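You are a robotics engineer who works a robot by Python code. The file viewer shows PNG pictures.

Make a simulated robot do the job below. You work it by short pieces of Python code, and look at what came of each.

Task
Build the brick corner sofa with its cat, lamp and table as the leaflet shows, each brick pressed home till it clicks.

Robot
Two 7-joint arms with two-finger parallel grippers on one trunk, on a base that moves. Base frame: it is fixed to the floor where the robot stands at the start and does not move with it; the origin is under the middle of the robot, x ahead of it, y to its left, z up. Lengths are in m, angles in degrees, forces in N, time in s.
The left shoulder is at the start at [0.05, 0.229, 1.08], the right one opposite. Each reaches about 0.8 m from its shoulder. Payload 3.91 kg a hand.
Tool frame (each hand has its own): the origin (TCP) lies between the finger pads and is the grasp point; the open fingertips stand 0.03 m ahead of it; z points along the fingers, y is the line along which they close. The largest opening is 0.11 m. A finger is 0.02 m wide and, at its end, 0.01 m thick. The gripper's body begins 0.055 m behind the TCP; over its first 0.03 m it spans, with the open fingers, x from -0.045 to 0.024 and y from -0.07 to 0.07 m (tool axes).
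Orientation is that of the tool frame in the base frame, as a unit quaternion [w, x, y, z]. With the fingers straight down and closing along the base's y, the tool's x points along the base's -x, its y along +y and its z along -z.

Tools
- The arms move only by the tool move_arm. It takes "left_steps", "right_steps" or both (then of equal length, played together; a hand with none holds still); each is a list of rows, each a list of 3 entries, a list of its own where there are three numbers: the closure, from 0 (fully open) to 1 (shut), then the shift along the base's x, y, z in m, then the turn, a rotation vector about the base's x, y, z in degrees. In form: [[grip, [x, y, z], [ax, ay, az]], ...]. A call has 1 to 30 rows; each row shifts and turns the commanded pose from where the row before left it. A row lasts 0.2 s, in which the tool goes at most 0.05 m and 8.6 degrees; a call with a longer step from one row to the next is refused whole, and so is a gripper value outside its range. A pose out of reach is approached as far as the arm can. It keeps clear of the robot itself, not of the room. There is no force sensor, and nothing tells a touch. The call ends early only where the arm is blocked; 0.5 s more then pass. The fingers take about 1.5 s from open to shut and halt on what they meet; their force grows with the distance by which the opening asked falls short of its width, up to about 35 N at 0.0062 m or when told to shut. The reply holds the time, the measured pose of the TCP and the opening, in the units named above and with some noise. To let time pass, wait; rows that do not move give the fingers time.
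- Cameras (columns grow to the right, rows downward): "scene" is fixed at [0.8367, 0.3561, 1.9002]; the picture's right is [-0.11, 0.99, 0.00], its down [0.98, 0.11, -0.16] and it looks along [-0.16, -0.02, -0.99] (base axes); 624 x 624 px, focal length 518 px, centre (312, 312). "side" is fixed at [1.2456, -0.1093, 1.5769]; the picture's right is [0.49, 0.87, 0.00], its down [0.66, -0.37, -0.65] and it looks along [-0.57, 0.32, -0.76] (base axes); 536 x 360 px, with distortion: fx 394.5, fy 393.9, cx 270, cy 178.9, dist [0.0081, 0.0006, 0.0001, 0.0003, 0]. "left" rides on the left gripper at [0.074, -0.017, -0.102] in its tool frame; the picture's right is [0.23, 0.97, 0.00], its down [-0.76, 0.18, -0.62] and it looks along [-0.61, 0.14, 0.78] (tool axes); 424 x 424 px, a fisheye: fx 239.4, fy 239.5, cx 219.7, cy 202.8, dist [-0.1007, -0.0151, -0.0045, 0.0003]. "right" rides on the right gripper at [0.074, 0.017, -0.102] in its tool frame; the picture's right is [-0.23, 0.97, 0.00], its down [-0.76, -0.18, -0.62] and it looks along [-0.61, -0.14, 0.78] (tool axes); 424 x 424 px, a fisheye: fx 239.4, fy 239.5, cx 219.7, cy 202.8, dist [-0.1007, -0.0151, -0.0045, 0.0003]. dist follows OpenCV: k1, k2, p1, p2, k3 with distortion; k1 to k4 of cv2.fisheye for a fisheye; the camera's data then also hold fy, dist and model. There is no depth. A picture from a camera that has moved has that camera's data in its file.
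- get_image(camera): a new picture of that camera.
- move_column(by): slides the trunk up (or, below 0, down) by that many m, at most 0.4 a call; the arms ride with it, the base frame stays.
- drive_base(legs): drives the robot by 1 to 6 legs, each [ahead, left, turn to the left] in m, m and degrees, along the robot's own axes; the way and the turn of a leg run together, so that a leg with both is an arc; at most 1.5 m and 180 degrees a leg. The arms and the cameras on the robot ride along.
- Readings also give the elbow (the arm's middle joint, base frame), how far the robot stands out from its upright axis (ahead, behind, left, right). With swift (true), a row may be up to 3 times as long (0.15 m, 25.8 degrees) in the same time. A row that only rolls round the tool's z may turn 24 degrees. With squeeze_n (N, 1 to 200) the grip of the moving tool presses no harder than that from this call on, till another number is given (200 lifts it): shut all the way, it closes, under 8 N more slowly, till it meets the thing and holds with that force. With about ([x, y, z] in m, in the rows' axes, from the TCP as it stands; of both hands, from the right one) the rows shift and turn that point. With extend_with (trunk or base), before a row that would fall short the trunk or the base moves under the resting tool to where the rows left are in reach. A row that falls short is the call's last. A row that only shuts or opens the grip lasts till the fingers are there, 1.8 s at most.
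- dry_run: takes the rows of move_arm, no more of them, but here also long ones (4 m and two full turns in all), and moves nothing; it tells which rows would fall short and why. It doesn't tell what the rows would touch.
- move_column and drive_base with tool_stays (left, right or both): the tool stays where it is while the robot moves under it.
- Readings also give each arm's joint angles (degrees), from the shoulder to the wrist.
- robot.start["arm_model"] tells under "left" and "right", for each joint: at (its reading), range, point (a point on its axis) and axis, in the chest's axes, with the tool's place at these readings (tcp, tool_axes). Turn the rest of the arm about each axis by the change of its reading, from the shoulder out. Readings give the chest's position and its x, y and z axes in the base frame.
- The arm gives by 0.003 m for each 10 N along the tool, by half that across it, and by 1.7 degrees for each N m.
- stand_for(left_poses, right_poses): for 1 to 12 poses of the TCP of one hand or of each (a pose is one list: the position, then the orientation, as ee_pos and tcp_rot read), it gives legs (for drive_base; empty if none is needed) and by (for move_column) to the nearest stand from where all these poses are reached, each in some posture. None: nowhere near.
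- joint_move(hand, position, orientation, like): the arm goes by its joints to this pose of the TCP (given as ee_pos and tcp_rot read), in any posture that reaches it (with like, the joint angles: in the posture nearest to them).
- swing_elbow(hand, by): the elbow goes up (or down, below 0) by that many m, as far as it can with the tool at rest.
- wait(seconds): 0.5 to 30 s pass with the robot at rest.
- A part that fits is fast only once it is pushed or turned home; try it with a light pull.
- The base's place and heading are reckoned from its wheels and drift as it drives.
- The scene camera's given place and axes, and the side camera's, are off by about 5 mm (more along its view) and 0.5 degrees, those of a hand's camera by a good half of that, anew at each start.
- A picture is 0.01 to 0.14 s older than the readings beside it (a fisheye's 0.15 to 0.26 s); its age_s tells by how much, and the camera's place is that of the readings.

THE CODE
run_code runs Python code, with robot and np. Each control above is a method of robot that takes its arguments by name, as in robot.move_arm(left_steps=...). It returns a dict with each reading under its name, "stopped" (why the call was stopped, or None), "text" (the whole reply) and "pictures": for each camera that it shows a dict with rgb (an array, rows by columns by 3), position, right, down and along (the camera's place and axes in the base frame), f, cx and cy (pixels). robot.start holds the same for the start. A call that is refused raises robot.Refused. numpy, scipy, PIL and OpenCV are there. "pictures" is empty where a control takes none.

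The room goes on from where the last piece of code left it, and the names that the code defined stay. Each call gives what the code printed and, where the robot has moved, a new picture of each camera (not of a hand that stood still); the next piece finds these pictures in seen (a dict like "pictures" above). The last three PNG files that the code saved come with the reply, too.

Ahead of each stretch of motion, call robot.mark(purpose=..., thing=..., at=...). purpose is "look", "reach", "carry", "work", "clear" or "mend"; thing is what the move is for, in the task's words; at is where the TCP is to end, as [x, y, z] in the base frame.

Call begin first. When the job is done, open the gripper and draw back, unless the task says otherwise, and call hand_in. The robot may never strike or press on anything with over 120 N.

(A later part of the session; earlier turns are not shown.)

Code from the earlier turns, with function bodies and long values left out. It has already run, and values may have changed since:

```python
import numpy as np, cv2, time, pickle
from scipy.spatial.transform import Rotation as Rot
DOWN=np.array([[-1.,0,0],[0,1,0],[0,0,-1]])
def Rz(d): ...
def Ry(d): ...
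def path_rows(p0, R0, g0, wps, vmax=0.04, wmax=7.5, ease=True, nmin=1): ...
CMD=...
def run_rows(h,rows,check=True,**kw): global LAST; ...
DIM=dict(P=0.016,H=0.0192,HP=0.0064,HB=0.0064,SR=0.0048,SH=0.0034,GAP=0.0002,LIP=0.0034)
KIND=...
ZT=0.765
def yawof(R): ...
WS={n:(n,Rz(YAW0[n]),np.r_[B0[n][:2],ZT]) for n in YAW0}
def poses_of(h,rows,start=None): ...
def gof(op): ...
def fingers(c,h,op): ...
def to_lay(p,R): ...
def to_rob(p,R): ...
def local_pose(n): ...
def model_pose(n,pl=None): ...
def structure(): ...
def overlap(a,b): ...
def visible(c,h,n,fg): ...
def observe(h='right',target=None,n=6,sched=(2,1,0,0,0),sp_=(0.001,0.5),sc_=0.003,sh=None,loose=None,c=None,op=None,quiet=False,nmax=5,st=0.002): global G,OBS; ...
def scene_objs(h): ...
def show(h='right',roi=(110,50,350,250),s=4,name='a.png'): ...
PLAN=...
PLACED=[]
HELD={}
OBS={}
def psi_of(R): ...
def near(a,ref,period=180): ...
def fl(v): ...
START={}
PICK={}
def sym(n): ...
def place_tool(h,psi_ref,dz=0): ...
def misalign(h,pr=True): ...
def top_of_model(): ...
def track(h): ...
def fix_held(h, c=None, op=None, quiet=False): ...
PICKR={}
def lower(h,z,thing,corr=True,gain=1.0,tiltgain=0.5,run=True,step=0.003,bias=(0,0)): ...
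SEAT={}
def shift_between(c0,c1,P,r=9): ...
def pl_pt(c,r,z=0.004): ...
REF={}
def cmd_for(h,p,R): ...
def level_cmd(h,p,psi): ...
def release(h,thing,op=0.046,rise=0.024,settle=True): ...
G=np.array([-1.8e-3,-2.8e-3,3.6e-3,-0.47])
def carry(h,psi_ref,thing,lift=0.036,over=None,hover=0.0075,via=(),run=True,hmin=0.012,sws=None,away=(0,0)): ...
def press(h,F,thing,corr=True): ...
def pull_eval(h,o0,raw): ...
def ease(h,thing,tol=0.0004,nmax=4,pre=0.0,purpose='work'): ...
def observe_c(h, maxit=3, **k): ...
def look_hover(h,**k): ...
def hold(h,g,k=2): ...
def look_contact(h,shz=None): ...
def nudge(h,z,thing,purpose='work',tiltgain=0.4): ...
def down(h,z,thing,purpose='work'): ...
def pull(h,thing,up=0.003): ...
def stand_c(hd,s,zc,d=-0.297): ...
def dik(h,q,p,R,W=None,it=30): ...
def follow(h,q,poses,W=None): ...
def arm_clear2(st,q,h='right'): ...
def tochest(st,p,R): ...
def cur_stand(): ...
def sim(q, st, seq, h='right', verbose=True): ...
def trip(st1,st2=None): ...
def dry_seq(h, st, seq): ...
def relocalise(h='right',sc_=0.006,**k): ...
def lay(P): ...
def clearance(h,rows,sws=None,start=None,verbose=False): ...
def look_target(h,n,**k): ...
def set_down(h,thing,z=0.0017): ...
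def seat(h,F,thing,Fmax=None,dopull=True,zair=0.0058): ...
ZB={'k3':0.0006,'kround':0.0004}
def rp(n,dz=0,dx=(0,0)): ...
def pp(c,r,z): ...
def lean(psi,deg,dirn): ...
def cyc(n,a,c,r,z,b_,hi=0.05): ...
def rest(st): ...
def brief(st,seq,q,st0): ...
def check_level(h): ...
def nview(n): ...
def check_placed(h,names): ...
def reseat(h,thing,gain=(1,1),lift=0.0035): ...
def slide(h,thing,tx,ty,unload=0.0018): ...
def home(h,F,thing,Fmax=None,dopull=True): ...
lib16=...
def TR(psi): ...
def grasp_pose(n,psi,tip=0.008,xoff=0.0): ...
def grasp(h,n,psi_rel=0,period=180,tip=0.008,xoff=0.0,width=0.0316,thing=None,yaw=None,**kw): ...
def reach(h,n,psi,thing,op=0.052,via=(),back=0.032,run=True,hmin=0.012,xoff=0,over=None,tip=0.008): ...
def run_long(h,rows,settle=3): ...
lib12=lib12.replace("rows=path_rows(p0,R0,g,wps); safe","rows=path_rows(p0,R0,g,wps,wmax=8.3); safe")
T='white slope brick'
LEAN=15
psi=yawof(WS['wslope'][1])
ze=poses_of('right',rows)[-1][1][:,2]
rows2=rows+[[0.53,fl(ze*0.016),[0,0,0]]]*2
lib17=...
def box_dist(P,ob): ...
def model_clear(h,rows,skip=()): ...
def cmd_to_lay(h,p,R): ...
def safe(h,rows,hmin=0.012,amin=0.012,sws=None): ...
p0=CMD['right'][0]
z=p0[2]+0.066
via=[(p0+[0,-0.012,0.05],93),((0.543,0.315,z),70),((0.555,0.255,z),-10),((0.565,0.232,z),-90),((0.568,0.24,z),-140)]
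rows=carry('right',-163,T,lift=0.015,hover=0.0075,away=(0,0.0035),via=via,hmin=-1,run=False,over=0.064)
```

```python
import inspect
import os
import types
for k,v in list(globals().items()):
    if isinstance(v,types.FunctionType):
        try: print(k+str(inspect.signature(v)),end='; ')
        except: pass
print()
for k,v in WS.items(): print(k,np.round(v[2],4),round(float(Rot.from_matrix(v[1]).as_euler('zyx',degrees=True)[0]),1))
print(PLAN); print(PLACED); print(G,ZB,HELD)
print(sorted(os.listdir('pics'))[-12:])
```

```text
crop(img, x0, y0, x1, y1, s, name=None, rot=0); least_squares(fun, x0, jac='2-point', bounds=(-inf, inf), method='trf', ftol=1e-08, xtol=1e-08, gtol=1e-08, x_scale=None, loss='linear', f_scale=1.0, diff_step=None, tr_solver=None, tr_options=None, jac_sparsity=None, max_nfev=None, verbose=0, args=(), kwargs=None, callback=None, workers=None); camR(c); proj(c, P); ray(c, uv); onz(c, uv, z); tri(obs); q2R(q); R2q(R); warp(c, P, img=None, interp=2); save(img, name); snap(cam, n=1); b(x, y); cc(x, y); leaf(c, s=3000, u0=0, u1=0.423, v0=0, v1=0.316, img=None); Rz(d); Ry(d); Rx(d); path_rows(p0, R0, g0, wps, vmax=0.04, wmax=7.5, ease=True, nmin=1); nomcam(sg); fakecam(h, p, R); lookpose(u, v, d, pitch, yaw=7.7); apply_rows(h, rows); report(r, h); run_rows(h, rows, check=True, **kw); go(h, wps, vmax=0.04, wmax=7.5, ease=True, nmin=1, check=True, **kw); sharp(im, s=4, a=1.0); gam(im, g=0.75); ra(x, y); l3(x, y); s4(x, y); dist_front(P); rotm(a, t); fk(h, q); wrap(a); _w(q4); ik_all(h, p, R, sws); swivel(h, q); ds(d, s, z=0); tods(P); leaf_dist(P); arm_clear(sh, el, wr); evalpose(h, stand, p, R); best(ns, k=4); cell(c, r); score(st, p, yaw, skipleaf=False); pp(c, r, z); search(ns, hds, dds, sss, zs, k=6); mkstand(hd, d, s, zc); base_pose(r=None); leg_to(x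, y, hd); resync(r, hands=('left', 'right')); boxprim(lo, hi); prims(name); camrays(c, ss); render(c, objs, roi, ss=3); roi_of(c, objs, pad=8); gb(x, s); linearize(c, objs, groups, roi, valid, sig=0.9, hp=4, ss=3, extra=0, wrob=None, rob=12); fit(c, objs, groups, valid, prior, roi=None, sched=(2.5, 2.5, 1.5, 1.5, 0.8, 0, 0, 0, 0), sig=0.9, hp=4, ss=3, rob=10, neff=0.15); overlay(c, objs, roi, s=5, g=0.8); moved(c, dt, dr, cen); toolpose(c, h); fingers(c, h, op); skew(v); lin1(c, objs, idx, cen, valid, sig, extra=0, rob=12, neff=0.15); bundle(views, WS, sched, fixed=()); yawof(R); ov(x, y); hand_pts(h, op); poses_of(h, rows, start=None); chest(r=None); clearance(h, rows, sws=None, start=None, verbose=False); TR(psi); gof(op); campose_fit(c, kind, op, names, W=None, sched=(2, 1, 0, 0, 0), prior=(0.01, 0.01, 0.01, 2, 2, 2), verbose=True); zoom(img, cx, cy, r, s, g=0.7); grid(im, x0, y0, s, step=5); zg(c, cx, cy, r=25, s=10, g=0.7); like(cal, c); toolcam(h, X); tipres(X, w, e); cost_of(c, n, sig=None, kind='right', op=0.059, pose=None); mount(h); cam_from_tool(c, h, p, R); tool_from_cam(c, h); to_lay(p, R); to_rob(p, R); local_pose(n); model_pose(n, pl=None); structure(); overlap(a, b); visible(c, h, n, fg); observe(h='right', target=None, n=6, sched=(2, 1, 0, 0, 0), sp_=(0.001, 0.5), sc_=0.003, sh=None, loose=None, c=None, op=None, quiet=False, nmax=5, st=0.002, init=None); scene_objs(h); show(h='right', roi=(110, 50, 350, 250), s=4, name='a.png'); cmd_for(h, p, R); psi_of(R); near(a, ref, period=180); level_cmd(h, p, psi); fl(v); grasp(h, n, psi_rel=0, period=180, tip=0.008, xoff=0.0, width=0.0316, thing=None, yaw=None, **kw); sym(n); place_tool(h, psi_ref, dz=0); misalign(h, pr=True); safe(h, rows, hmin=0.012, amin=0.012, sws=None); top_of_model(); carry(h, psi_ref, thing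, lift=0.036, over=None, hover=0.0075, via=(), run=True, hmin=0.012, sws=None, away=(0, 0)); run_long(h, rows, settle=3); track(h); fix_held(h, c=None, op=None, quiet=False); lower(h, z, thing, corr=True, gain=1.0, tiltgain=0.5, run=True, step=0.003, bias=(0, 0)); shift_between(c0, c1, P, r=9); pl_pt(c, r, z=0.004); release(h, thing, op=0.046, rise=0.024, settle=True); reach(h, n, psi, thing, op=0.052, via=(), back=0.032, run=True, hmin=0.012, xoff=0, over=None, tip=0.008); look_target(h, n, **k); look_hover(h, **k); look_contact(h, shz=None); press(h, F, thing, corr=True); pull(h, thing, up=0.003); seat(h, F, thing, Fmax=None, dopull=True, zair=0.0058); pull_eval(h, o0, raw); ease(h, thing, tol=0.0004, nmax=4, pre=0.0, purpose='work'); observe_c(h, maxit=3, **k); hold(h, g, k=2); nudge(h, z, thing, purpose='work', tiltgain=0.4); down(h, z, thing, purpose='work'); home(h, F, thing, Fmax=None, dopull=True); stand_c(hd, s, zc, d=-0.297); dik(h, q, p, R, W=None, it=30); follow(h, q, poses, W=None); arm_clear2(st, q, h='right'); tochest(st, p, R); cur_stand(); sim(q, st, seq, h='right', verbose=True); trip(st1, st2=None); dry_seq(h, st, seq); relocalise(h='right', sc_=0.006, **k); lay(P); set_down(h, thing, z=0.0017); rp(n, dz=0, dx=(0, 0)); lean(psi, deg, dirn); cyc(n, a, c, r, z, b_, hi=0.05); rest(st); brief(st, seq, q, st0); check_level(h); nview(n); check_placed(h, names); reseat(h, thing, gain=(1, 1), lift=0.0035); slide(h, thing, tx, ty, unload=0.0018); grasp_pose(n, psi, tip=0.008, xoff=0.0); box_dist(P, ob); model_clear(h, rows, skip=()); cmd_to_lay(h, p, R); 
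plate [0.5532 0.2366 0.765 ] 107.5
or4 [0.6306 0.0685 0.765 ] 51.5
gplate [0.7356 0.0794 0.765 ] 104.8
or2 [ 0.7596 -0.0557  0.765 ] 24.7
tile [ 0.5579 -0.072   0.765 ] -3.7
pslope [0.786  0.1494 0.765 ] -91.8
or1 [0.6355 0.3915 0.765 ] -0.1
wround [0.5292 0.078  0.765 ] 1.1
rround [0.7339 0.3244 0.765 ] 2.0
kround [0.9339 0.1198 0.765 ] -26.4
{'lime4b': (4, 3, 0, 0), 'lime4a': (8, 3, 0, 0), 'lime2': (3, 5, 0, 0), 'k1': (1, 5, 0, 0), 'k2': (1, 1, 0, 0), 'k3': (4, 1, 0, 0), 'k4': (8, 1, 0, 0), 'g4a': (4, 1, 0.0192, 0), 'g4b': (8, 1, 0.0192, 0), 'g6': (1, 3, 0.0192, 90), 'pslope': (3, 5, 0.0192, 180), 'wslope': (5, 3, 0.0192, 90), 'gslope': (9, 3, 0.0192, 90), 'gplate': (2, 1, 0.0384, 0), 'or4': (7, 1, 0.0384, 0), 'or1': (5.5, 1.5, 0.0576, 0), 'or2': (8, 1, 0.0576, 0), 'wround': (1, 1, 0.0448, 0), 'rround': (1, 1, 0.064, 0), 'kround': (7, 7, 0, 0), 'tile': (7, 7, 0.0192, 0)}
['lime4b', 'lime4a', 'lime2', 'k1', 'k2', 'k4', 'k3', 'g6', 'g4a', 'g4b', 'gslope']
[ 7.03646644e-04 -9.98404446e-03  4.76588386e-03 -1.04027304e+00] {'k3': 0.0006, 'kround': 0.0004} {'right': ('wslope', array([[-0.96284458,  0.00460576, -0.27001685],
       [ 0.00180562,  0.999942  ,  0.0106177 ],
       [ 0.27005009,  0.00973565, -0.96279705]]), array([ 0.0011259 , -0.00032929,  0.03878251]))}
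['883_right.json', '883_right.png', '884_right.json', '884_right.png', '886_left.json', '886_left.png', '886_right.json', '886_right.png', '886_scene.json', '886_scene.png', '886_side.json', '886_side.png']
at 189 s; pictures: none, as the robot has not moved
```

View /workdir/runs/start0/pics/886_scene.png

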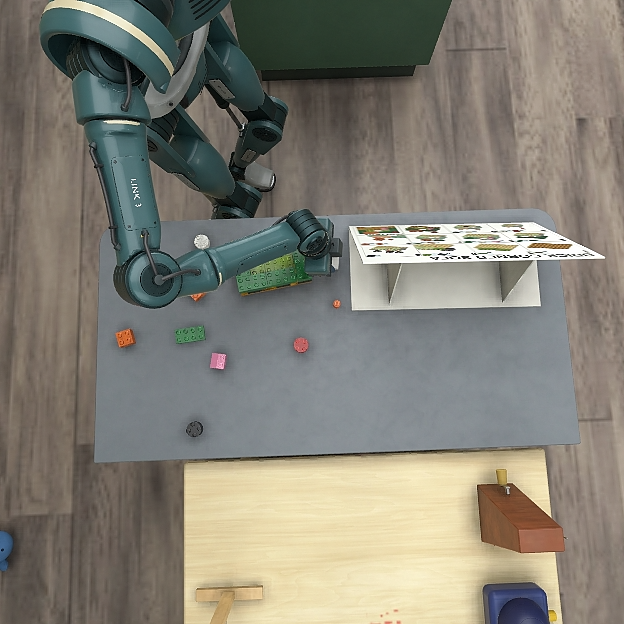

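View /workdir/runs/start0/pics/886_side.png

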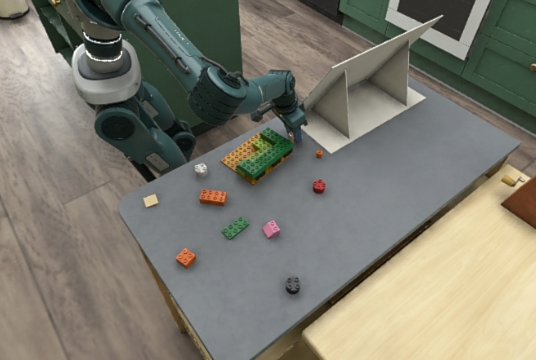

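View /workdir/runs/start0/pics/886_right.png

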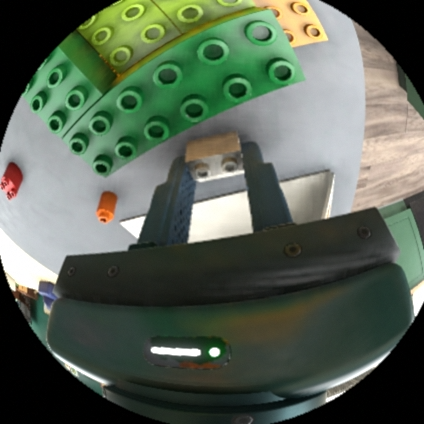

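```python
r=carry('right',-163,T,lift=0.015,hover=0.0075,away=(0,0.0035),via=via,hmin=0.012,over=0.064)
look_hover('right'); show()
```

```text
clear hand 22 arm 79 rows 37
psi 94 -> -163
t 195.2 right pos [0.5662 0.2377 0.8642] err mm [-1.5 -1.6 -0.7] rot err [-0.37  0.13 -0.06] open 0.0302 J [32.3, 80.0, -62.6, 115.5, -96.7, 72.7, 68.7] stopped None
t 197.3 right pos [0.5733 0.2516 0.8314] err mm [-1.3 -2.2 -0.8] rot err [-0.03  0.25  0.3 ] open 0.0302 J [32.8, 79.6, -68.2, 110.3, -95.3, 60.7, 88.3] stopped None
vis-cmd [ -2.14 -12.     3.07] [-0.07  0.03 -0.91] swivel 105
MISALIGN wslope xyz mm [-3.93 -1.94  6.85] (tool axes [-5.96  0.68] ) yaw -1.66 tilt [-0.42 -0.33]
at 197 s; pictures: scene, right, side, a.png
```

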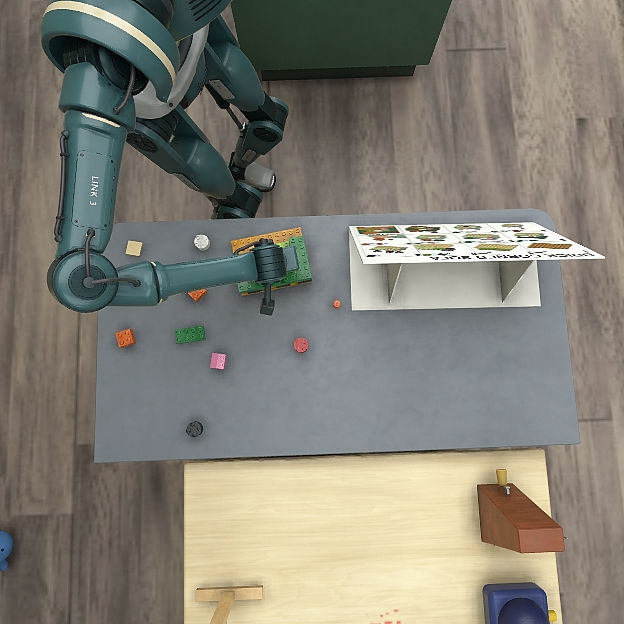

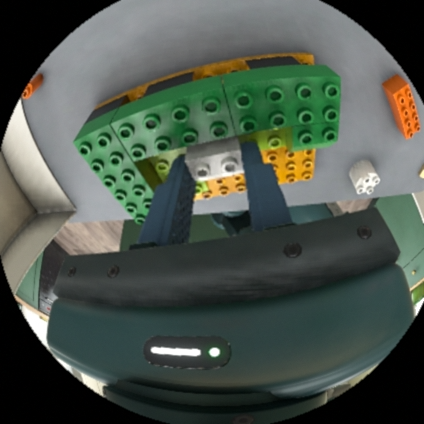

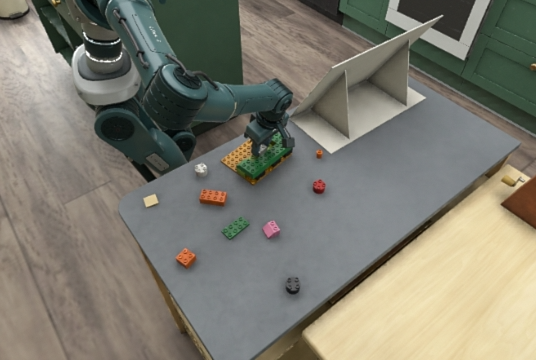

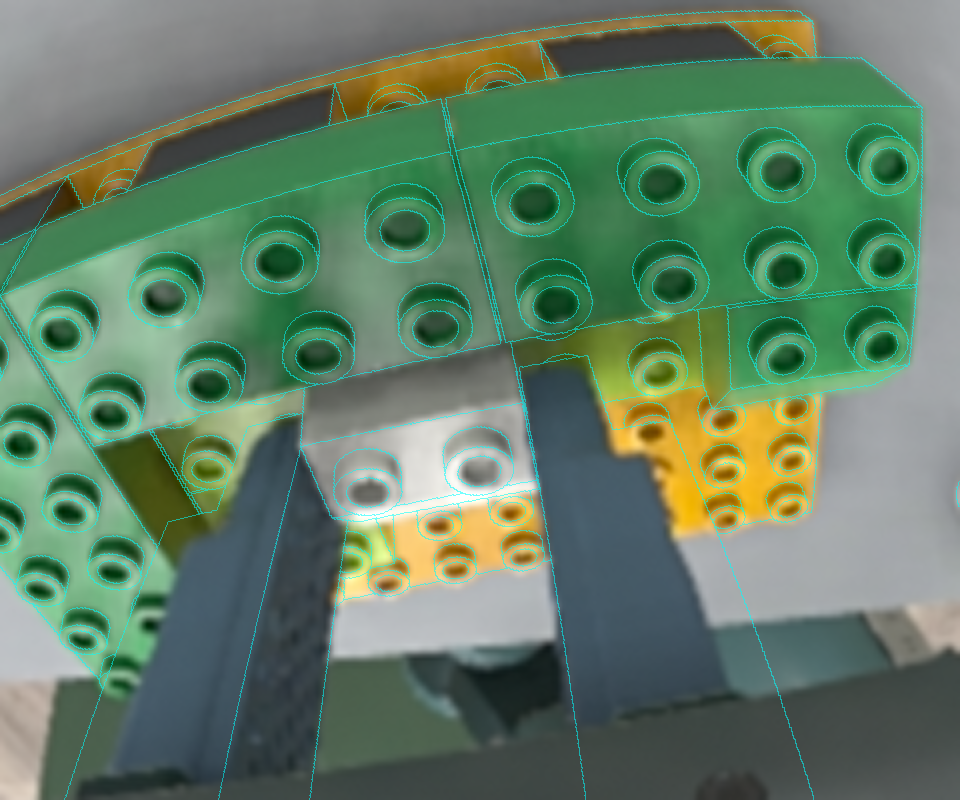

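```python
try:
    seat('right',28,T)
except RuntimeError as e: print('ERR',e)
show()
```

```text
t 198.2 right pos [0.5764 0.2539 0.8306] err mm [-2.2 -2.2 -0.6] rot err [-0.05  0.09  0.18] open 0.0302 J [33.1, 79.3, -68.0, 109.4, -94.9, 61.6, 86.4] stopped None
vis-cmd [ -2.76 -12.65   4.01] [-0.07 -0.11 -1.13] swivel 104
MISALIGN wslope xyz mm [-0.37 -0.68  6.79] (tool axes [-2.32  0.55] ) yaw -0.03 tilt [-0.33 -0.23]
t 199.1 right pos [0.5782 0.2547 0.8284] err mm [-0.7 -2.1  2.3] rot err [-0.03 -0.02  0.18] open 0.0302 J [33.0, 78.8, -68.0, 108.6, -95.0, 61.5, 86.0] stopped None
vis-cmd [ -2.51 -11.58   6.67] [-0.06 -0.22 -1.14] swivel 104
MISALIGN wslope xyz mm [0.36 1.   4.38] (tool axes [-0.49 -0.81] ) yaw 0.21 tilt [-0.36 -0.31]
ERR on the stud tops
at 199 s; pictures: scene, right, side, a.png
```

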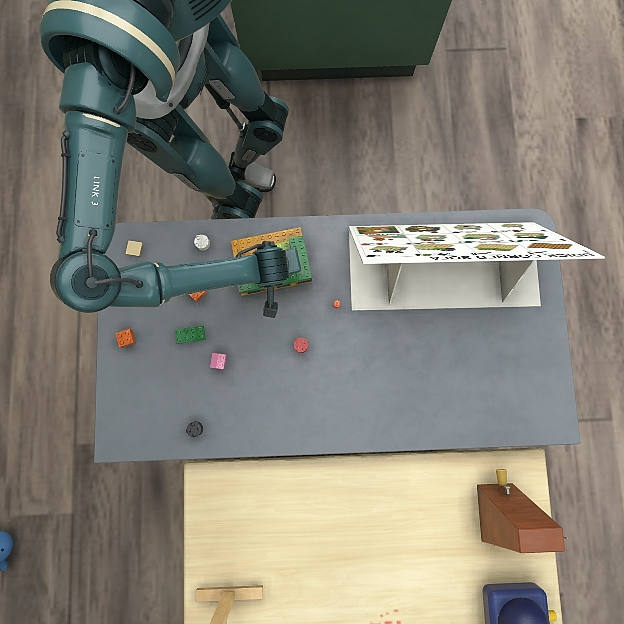

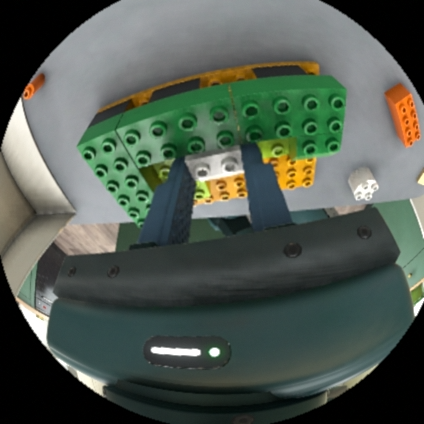

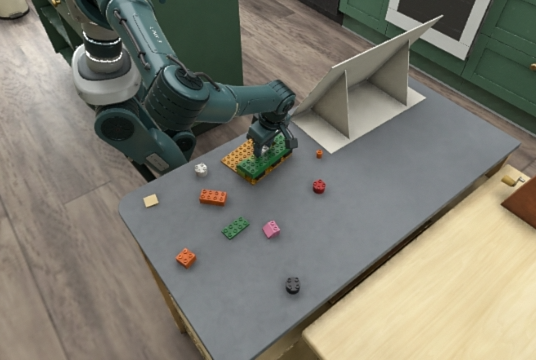

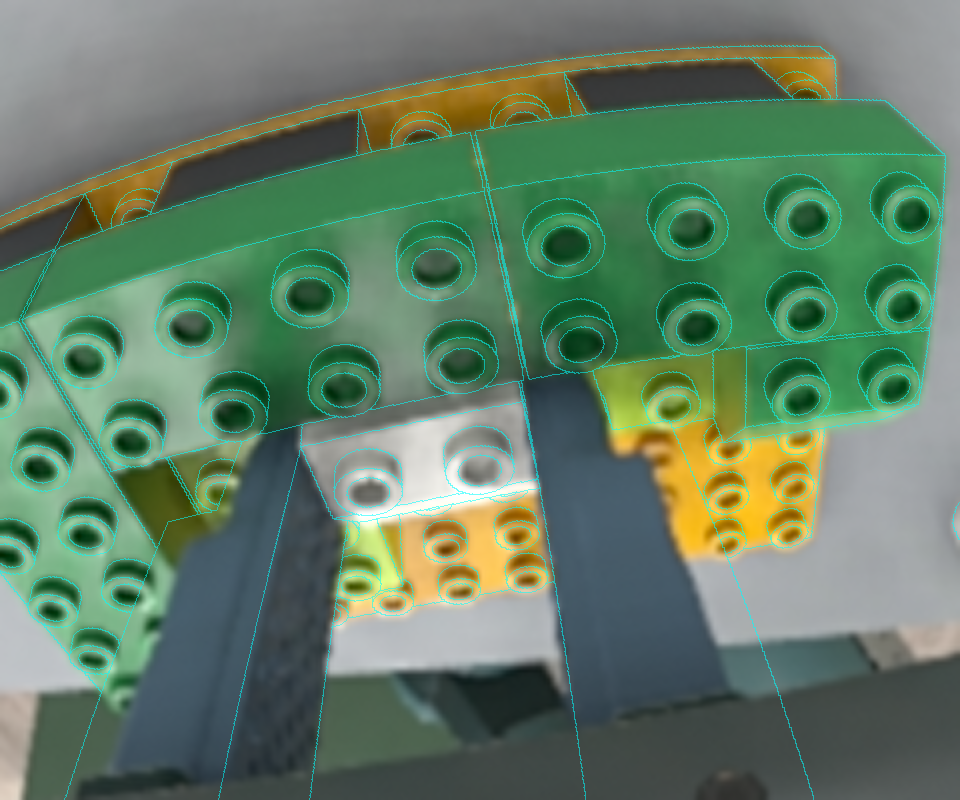

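```python
import dis
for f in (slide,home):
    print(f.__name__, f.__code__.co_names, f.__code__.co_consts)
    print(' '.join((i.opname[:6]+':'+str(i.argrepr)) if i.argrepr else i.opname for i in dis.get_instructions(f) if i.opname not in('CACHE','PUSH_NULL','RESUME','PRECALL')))
print(CMD['right'],SEAT['right'])
```

```text
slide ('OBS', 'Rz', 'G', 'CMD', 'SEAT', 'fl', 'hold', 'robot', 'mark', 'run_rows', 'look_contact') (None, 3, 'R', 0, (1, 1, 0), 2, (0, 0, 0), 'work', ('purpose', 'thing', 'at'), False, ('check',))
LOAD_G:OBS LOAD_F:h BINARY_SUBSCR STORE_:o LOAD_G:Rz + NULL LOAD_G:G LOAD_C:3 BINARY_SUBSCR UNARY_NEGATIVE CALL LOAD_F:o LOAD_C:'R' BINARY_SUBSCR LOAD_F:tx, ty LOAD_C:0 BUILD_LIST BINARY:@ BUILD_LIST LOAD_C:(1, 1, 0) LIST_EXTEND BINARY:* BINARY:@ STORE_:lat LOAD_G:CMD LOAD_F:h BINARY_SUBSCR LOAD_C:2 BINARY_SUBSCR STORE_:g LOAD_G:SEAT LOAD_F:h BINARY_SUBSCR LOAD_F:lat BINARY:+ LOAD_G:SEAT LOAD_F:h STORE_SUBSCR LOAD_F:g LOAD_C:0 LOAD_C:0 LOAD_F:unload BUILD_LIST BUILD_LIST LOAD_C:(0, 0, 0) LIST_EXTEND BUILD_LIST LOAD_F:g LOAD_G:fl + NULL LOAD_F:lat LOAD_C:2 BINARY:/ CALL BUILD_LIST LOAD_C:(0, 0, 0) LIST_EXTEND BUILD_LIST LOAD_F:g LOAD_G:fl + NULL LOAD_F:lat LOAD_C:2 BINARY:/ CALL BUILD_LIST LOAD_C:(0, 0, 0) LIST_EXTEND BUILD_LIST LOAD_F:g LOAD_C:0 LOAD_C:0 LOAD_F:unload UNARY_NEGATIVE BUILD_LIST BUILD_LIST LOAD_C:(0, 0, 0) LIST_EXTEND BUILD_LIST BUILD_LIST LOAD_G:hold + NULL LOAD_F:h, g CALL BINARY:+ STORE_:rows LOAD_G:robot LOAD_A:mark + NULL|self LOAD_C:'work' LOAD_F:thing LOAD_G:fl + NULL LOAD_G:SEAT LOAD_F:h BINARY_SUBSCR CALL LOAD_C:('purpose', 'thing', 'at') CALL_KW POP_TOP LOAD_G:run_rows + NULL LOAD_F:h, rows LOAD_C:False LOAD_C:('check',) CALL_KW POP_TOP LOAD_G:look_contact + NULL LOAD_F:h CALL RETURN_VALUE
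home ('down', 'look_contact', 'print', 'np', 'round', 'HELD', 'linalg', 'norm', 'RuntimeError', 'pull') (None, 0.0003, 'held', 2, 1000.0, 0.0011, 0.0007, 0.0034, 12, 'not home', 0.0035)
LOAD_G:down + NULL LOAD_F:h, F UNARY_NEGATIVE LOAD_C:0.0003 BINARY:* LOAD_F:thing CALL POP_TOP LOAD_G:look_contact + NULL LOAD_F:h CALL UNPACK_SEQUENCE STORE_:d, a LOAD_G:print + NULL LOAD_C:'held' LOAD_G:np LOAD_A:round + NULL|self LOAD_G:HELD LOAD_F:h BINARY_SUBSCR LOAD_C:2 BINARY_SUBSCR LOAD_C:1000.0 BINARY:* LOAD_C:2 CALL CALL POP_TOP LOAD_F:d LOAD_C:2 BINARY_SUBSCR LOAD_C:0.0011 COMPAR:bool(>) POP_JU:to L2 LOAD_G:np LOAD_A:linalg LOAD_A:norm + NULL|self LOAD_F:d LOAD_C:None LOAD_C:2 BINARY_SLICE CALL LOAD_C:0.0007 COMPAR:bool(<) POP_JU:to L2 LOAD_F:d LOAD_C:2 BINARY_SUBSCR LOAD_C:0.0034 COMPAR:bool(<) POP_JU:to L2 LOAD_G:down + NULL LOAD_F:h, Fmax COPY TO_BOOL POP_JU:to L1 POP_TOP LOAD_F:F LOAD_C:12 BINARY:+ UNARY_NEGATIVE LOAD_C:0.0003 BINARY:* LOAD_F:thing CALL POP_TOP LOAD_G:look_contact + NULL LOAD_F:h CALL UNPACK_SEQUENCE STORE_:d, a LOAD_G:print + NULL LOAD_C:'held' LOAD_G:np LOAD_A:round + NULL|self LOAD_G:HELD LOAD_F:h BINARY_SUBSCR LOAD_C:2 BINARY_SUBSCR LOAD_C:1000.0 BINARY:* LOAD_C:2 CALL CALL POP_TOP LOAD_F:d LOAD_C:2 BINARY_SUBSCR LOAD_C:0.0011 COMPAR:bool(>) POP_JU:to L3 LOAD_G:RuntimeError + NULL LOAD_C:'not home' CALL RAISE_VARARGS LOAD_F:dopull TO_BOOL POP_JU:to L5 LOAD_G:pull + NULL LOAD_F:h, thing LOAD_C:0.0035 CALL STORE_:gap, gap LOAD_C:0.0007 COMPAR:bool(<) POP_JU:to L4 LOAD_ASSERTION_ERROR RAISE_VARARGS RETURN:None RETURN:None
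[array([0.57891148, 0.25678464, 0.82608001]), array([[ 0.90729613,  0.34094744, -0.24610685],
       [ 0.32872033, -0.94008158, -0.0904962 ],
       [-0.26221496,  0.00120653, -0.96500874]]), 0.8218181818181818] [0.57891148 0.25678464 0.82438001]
at 199 s; pictures: none, as the robot has not moved
```

```python
d,a=slide('right',T,-0.0005,0.0013)
def hz(h='right'):
    d,a=misalign(h,False); ps=psi_of(OBS[h]['R']); print('horizontal tool axes mm',np.round([d@(Rz(ps)@[-1,0,0])*1e3,d@(Rz(ps)@[0,1,0])*1e3,d[2]*1e3],2)); return d
hz()
```

```text
t 200.4 right pos [0.5784 0.2531 0.8279] err mm [-0.5 -2.3  1.8] rot err [ 0.27  0.03 -0.09] open 0.0302 J [32.8, 79.1, -68.0, 108.8, -94.9, 60.9, 86.0] stopped None
vis-cmd [ -2.1  -11.58   6.04] [ 0.14 -0.05 -1.28] swivel 104
MISALIGN wslope xyz mm [0.48 0.29 3.78] (tool axes [-0.45 -0.13] ) yaw -0.25 tilt [-0.2  -0.48]
horizontal tool axes mm [ 0.55 -0.12  3.78]
at 200 s; pictures: scene, side
```

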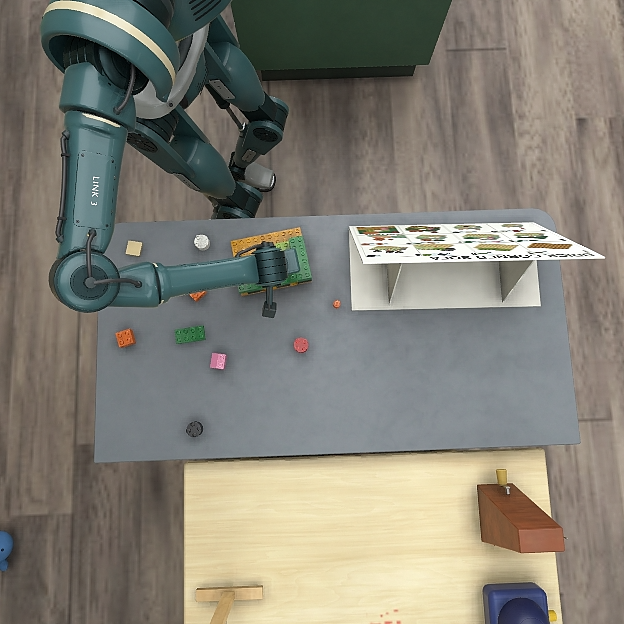

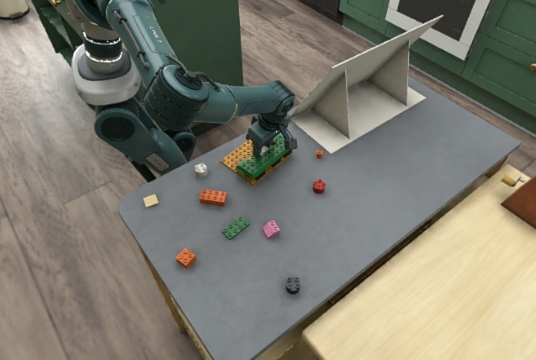

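```python
try:
    home('right',28,T)
except RuntimeError as e: print('ERR',e)
hz(); show()
```

```text
t 201.7 right pos [0.5787 0.2543 0.8242] err mm [-0.2 -1.1  8.2] rot err [-0.07  0.09  0.07] open 0.0302 J [32.6, 78.3, -68.1, 107.7, -94.9, 61.3, 85.5] stopped None
vis-cmd [ -2.43 -11.39  12.57] [-0.18 -0.12 -1.03] swivel 104
MISALIGN wslope xyz mm [0.21 0.22 0.2 ] (tool axes [ 0.21 -0.14] ) yaw -0.14 tilt [-0.31 -0.16]
held [ 1.67 -0.04 38.65]
t 202.6 right pos [0.5768 0.2546 0.8274] err mm [-2.1 -0.8 -0.5] rot err [-0.34 -0.07  0.45] open 0.0302 J [32.8, 78.6, -67.9, 108.7, -95.1, 61.9, 86.0] stopped None
PULL: gap opened -0.1 mm; err [ 3.67  3.75 10.75] camera moved against loose bricks [-0.5 -0.7  2.8]
horizontal tool axes mm [ 0.27 -0.14  0.2 ]
at 203 s; pictures: scene, side, a.png
```

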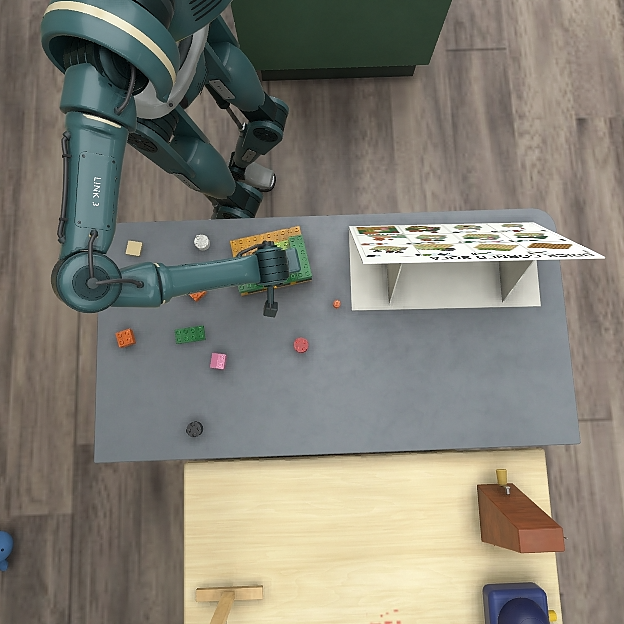

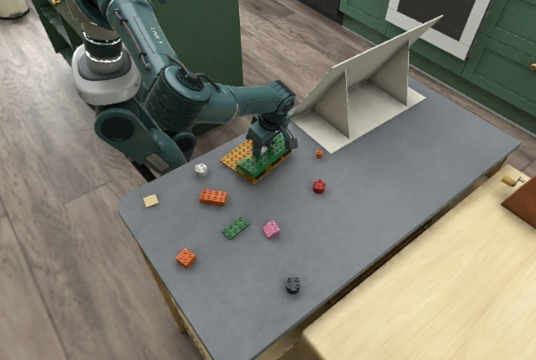

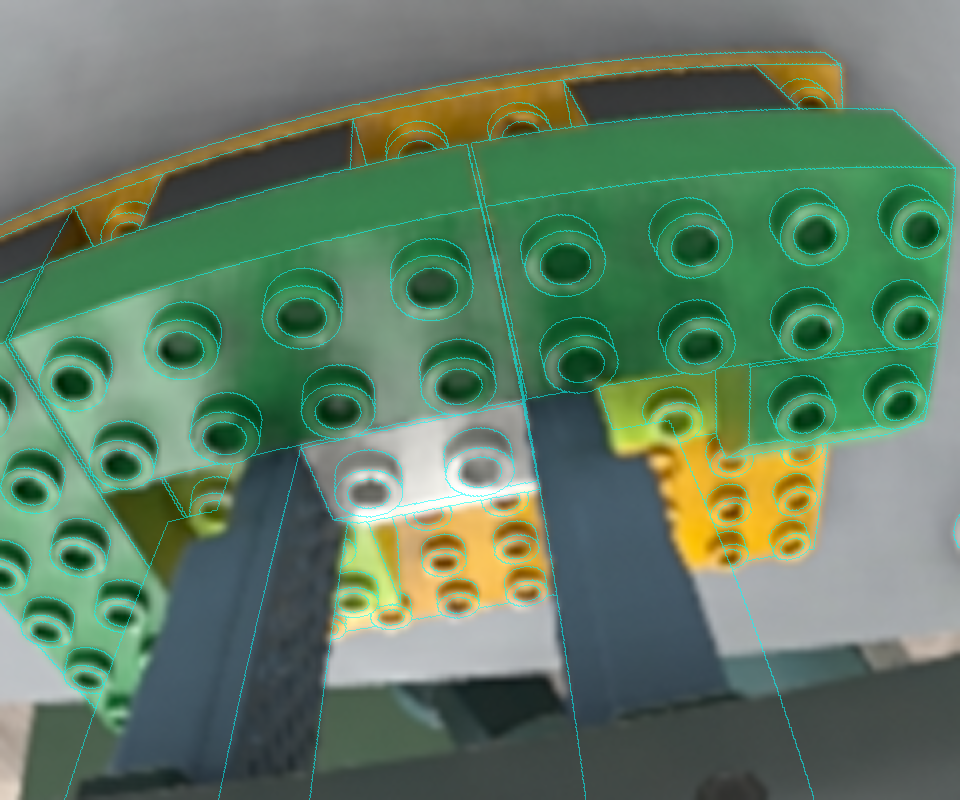

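```python
r=release('right',T); LEAN=0; T='pink slope brick'
rows=reach('right','pslope',-92,T,run=False,xoff=0.002,tip=0.0075)
model_clear('right',rows); clearance('right',rows,verbose=True)
print(robot.dry_run(right_steps=rows[:30])['text'])
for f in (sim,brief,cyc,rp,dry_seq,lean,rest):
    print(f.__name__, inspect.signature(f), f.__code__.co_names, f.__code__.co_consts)
```

```text
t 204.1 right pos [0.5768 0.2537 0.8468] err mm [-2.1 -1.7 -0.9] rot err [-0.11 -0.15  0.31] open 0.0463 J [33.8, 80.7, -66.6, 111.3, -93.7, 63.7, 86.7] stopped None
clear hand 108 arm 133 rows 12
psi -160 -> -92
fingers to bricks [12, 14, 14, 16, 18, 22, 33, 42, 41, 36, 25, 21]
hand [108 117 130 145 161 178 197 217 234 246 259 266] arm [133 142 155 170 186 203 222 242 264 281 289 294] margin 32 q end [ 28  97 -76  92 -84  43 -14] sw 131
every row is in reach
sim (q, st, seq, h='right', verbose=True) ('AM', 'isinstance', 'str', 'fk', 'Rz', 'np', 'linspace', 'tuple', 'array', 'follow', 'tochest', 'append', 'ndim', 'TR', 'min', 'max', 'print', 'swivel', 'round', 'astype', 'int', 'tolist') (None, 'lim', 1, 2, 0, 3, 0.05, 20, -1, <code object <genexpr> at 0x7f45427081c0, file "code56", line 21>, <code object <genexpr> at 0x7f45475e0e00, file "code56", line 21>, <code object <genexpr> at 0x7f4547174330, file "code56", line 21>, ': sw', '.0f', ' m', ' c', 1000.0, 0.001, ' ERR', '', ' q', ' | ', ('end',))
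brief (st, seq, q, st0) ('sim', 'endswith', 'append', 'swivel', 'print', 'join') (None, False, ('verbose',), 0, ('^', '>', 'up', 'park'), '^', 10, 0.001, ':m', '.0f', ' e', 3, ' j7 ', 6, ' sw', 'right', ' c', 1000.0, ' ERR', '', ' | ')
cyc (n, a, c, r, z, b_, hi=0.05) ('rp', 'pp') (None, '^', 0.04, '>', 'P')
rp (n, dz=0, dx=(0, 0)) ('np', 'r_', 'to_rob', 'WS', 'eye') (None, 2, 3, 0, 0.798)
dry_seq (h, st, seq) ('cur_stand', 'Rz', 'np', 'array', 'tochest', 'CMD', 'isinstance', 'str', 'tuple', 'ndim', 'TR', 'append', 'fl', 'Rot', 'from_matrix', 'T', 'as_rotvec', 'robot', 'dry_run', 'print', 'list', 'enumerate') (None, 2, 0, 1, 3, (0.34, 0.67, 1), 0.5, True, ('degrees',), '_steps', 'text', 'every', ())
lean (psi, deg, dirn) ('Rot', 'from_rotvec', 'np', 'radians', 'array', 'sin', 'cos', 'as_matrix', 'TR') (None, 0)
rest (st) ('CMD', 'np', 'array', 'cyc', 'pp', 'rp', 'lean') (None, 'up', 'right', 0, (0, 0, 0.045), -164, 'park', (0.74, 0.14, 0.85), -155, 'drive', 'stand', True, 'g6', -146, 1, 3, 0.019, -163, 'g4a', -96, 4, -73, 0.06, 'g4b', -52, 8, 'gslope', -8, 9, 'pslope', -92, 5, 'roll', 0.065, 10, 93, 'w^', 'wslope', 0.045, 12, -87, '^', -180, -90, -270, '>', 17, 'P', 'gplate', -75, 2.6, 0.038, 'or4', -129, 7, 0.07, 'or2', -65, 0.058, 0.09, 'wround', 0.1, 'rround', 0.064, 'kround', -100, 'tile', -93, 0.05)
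at 204 s; pictures: scene, right, side
```

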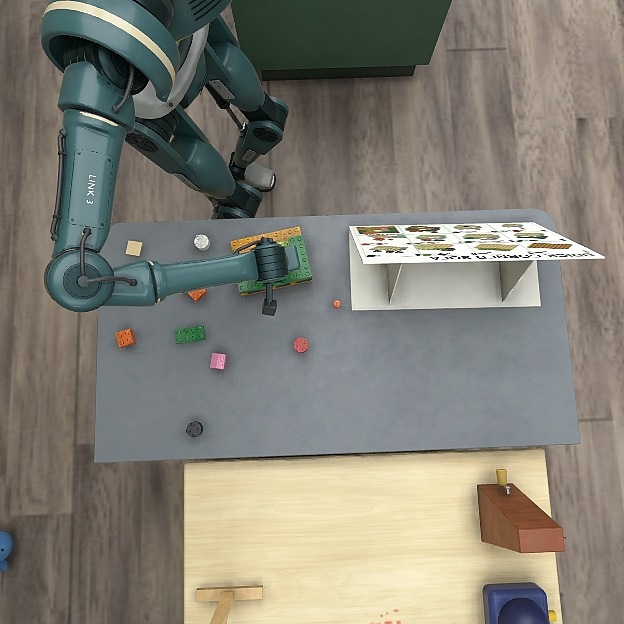

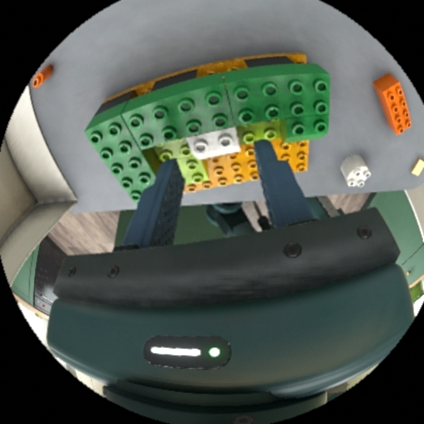

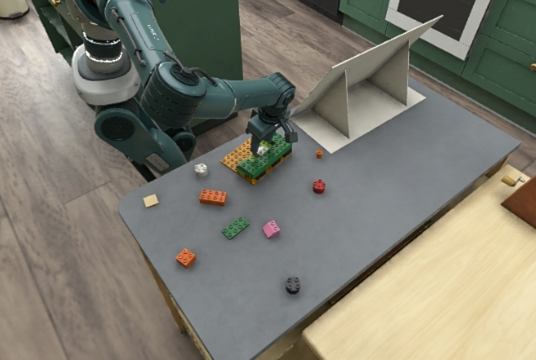

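```python
r=reach('right','pslope',-92,T,xoff=0.002,tip=0.0075); look_target('right','pslope'); show()
```

```text
clear hand 108 arm 133 rows 12
psi -160 -> -92
t 207.2 right pos [0.7896 0.1669 0.8314] err mm [-0.4 -0.8 -0. ] rot err [-0.4   0.08  0.01] open 0.0515 J [26.2, 96.6, -73.7, 92.2, -83.7, 43.2, -14.1] stopped None
vis-cmd [ -5.21 -15.47   4.74] [ 0.13 -0.31 -1.45] swivel 131
target in tool [-3.   0.6 71.2] yaw -91.9 psi -92.5
at 207 s; pictures: scene, right, side, a.png
```

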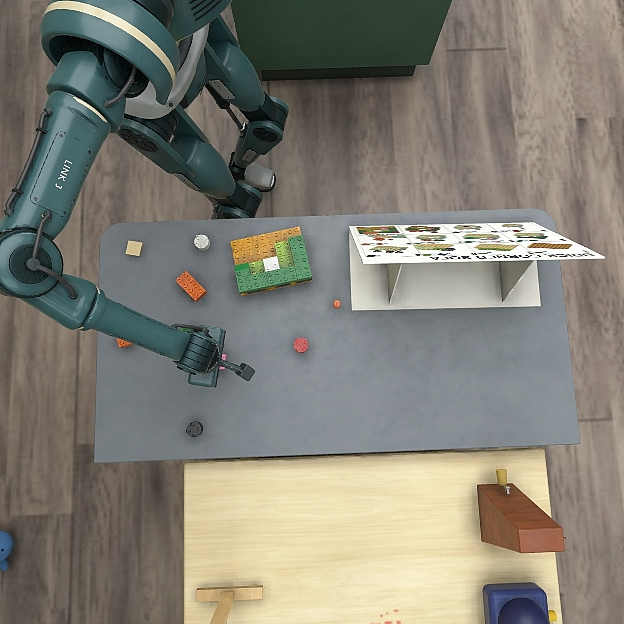

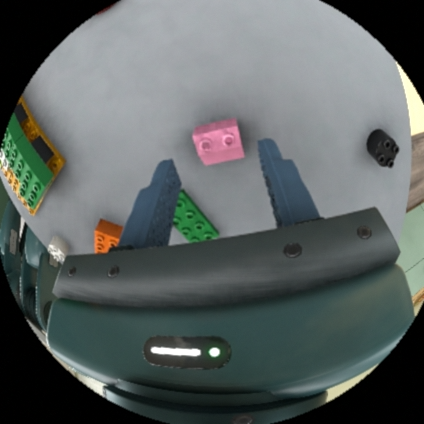

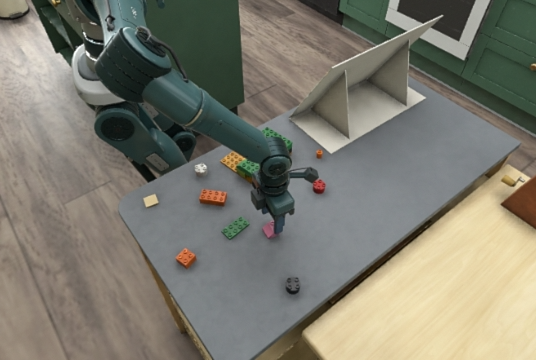

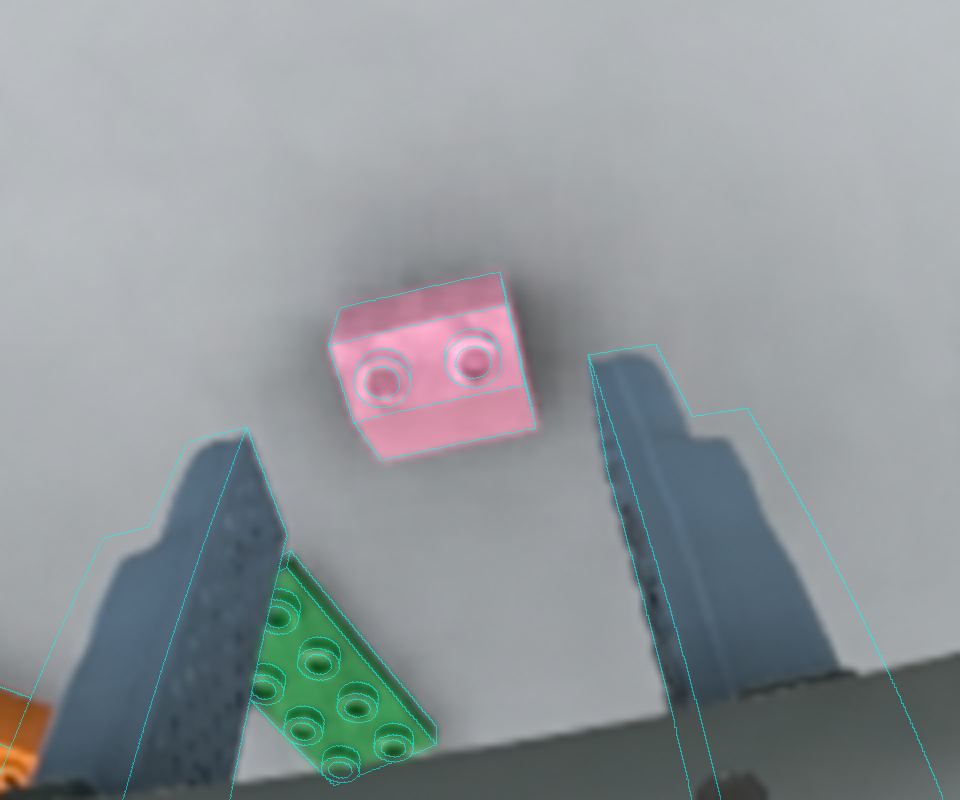

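```python
r=grasp('right','pslope',tip=0.0075,xoff=0.002,thing=T); fix_held('right',quiet=True); track('right')
rows=carry('right',-73,T,lift=0.04,hover=0.0075,away=(0.0035,0),run=False)
model_clear('right',rows); clearance('right',rows,verbose=True); print(robot.dry_run(right_steps=rows[:30])['text'])
```

```text
clear hand 267 arm 295 rows 5
t 209.1 right pos [0.789  0.166  0.7968] err mm [-2.  -0.9 -1. ] rot err [-0.   -0.16  0.18] open 0.0301 J [24.4, 92.1, -75.0, 88.0, -84.9, 39.6, -15.1] stopped None
HELD pslope [-1.72  0.15 36.72] [-0.22 -0.91  0.88] brick moved [-0.65  0.9 ]
vis-cmd [ -6.62 -15.43   4.17] [ 0.89 -0.9  -1.26] swivel 133
clear hand 48 arm 138 rows 13
psi -90 -> -72
fingers to bricks [32, 38, 47, 61, 35, 17, 18, 19, 20, 18, 11, 4, 4]
held to bricks [33, 36, 41, 51, 42, 16, 11, 13, 13, 11, 3, 0, 0]
hand [273 267 241 202 165 129  98  72  58  55  53  50  48] arm [298 296 276 246 218 193 172 157 148 145 142 139 138] margin 20 q end [  31   71  -65  121 -122   72   23] sw 92
every row is in reach
at 209 s; pictures: scene, right, side
```

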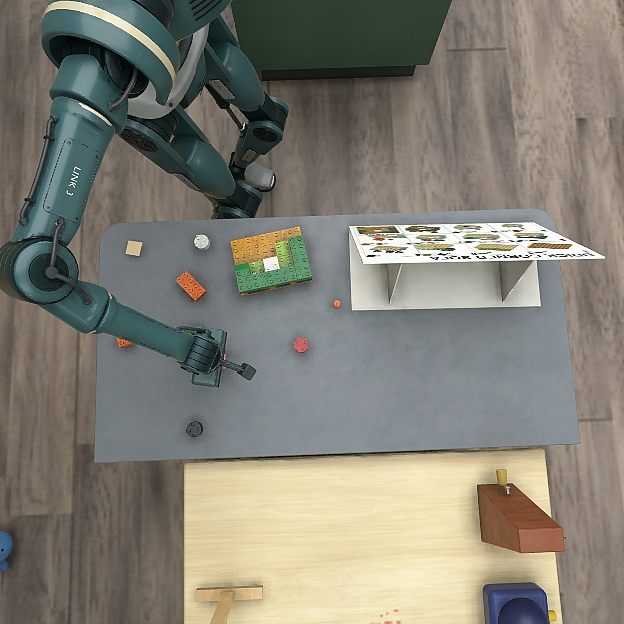

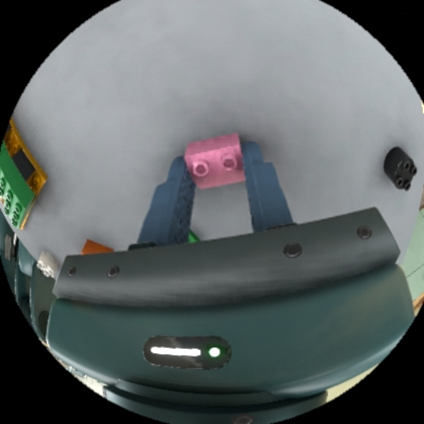

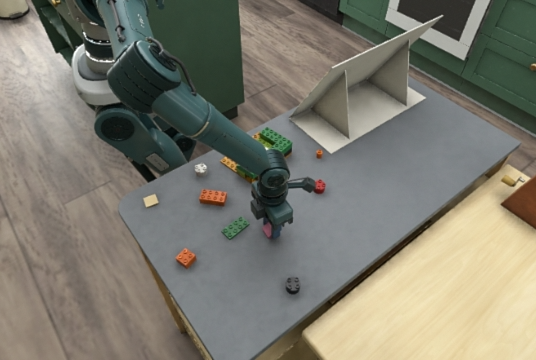

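```python
r=carry('right',-73,T,lift=0.04,hover=0.0075,away=(0.0035,0.0012))
look_hover('right'); hz(); show()
```

```text
clear hand 49 arm 139 rows 13
psi -90 -> -72
t 212.4 right pos [0.5272 0.27   0.8322] err mm [-2.1 -0.8  0.5] rot err [-0.36 -0.31  0.09] open 0.0301 J [33.7, 70.8, -69.1, 120.7, -122.6, 71.6, 24.1] stopped None
vis-cmd [ -3.36 -10.36   3.38] [-0.02 -0.39 -1.14] swivel 93
MISALIGN pslope xyz mm [-0.04 -3.03  7.98] (tool axes [-2.89 -0.89] ) yaw -1.54 tilt [0.13 1.34]
horizontal tool axes mm [-2.88 -0.94  7.98]
at 212 s; pictures: scene, right, side, a.png
```

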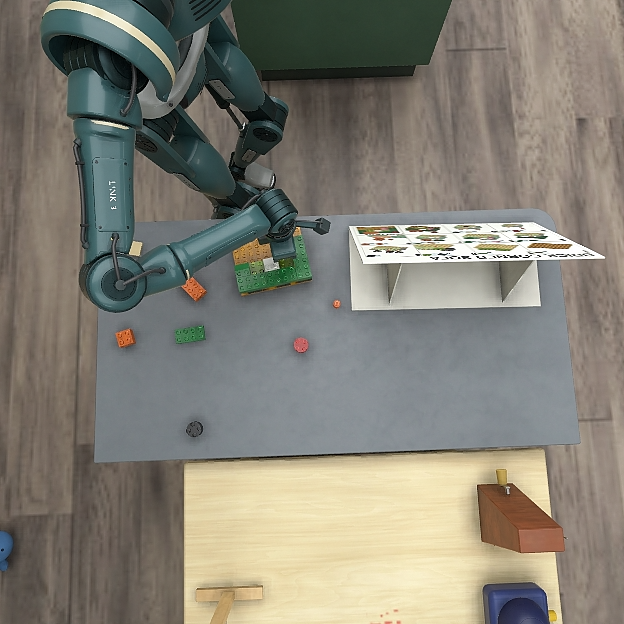

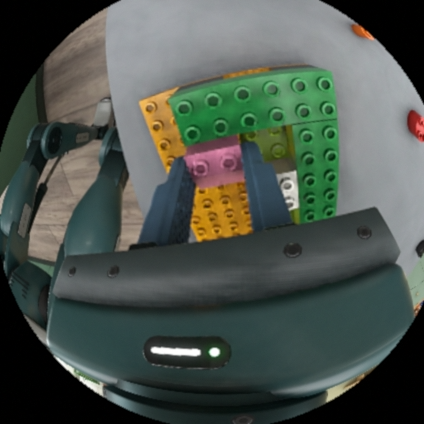

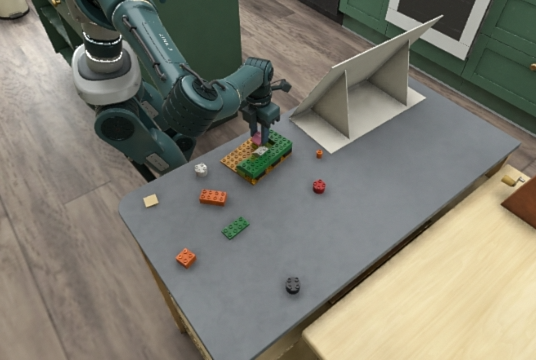

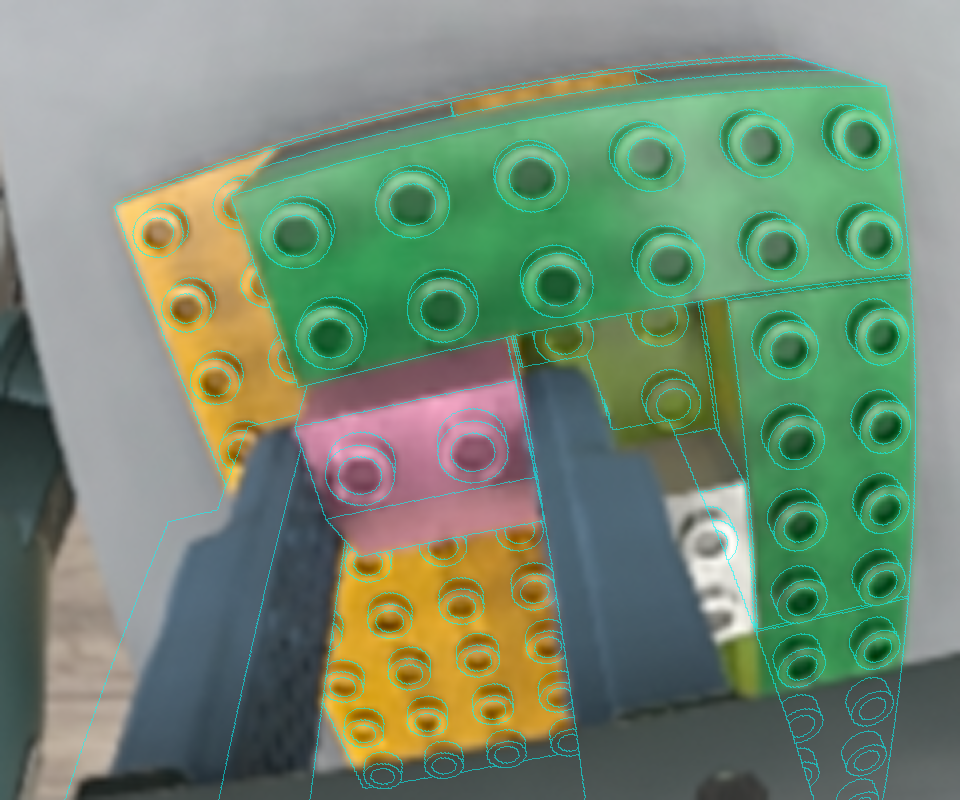

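```python
def set_down(h,thing,z=0.0017,gain=0.6):
    d,a=misalign(h,False); p0,R0,g=CMD[h]; lat=Rz(-G[3])@(-d*[1,1,0])*gain; SEAT[h]=p0+lat-[0,0,d[2]]; z1=max(min(d[2],0.005),d[2]-0.003)
    rows=[[g,fl(lat+[0,0,z1-d[2]]),[0,0,float(-a) if abs(a)>0.3 else 0.0]],[g,[0,0,float(z-z1)],[0,0,0]]]+hold(h,g)
    robot.mark(purpose='work',thing=thing,at=fl(SEAT[h])); run_rows(h,rows,check=False); return look_contact(h)
d,a=nudge('right',0.0058,T); hz()
if np.linalg.norm(d[:2])<0.0012 and abs(a)<1:
    d,a=set_down('right',T); hz()
show()
```

```text
t 213.3 right pos [0.5294 0.2704 0.8286] err mm [ 0.2 -3.1 -1. ] rot err [-0.   -0.19  0.04] open 0.0301 J [33.5, 70.8, -69.3, 120.4, -123.3, 70.4, 22.7] stopped None
vis-cmd [ -2.48 -11.02   3.13] [ 0.26 -0.23 -1.37] swivel 93
MISALIGN pslope xyz mm [ 0.62 -0.55  5.45] (tool axes [-0.66  0.46] ) yaw 0.06 tilt [0.22 0.45]
horizontal tool axes mm [-0.72  0.41  5.45]
t 214.2 right pos [0.5278 0.2719 0.8277] err mm [-1.  -1.9  1.9] rot err [ 0.13 -0.    0.11] open 0.0301 J [33.4, 70.5, -69.3, 120.0, -123.3, 70.4, 22.6] stopped None
vis-cmd [ -2.36 -10.51   5.59] [ 0.27 -0.14 -1.31] swivel 93
MISALIGN pslope xyz mm [0.32 0.11 4.21] (tool axes [0.05 0.37] ) yaw 0.14 tilt [0.28 0.5 ]
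horizontal tool axes mm [0.   0.34 4.21]
at 214 s; pictures: scene, right, side, a.png
```

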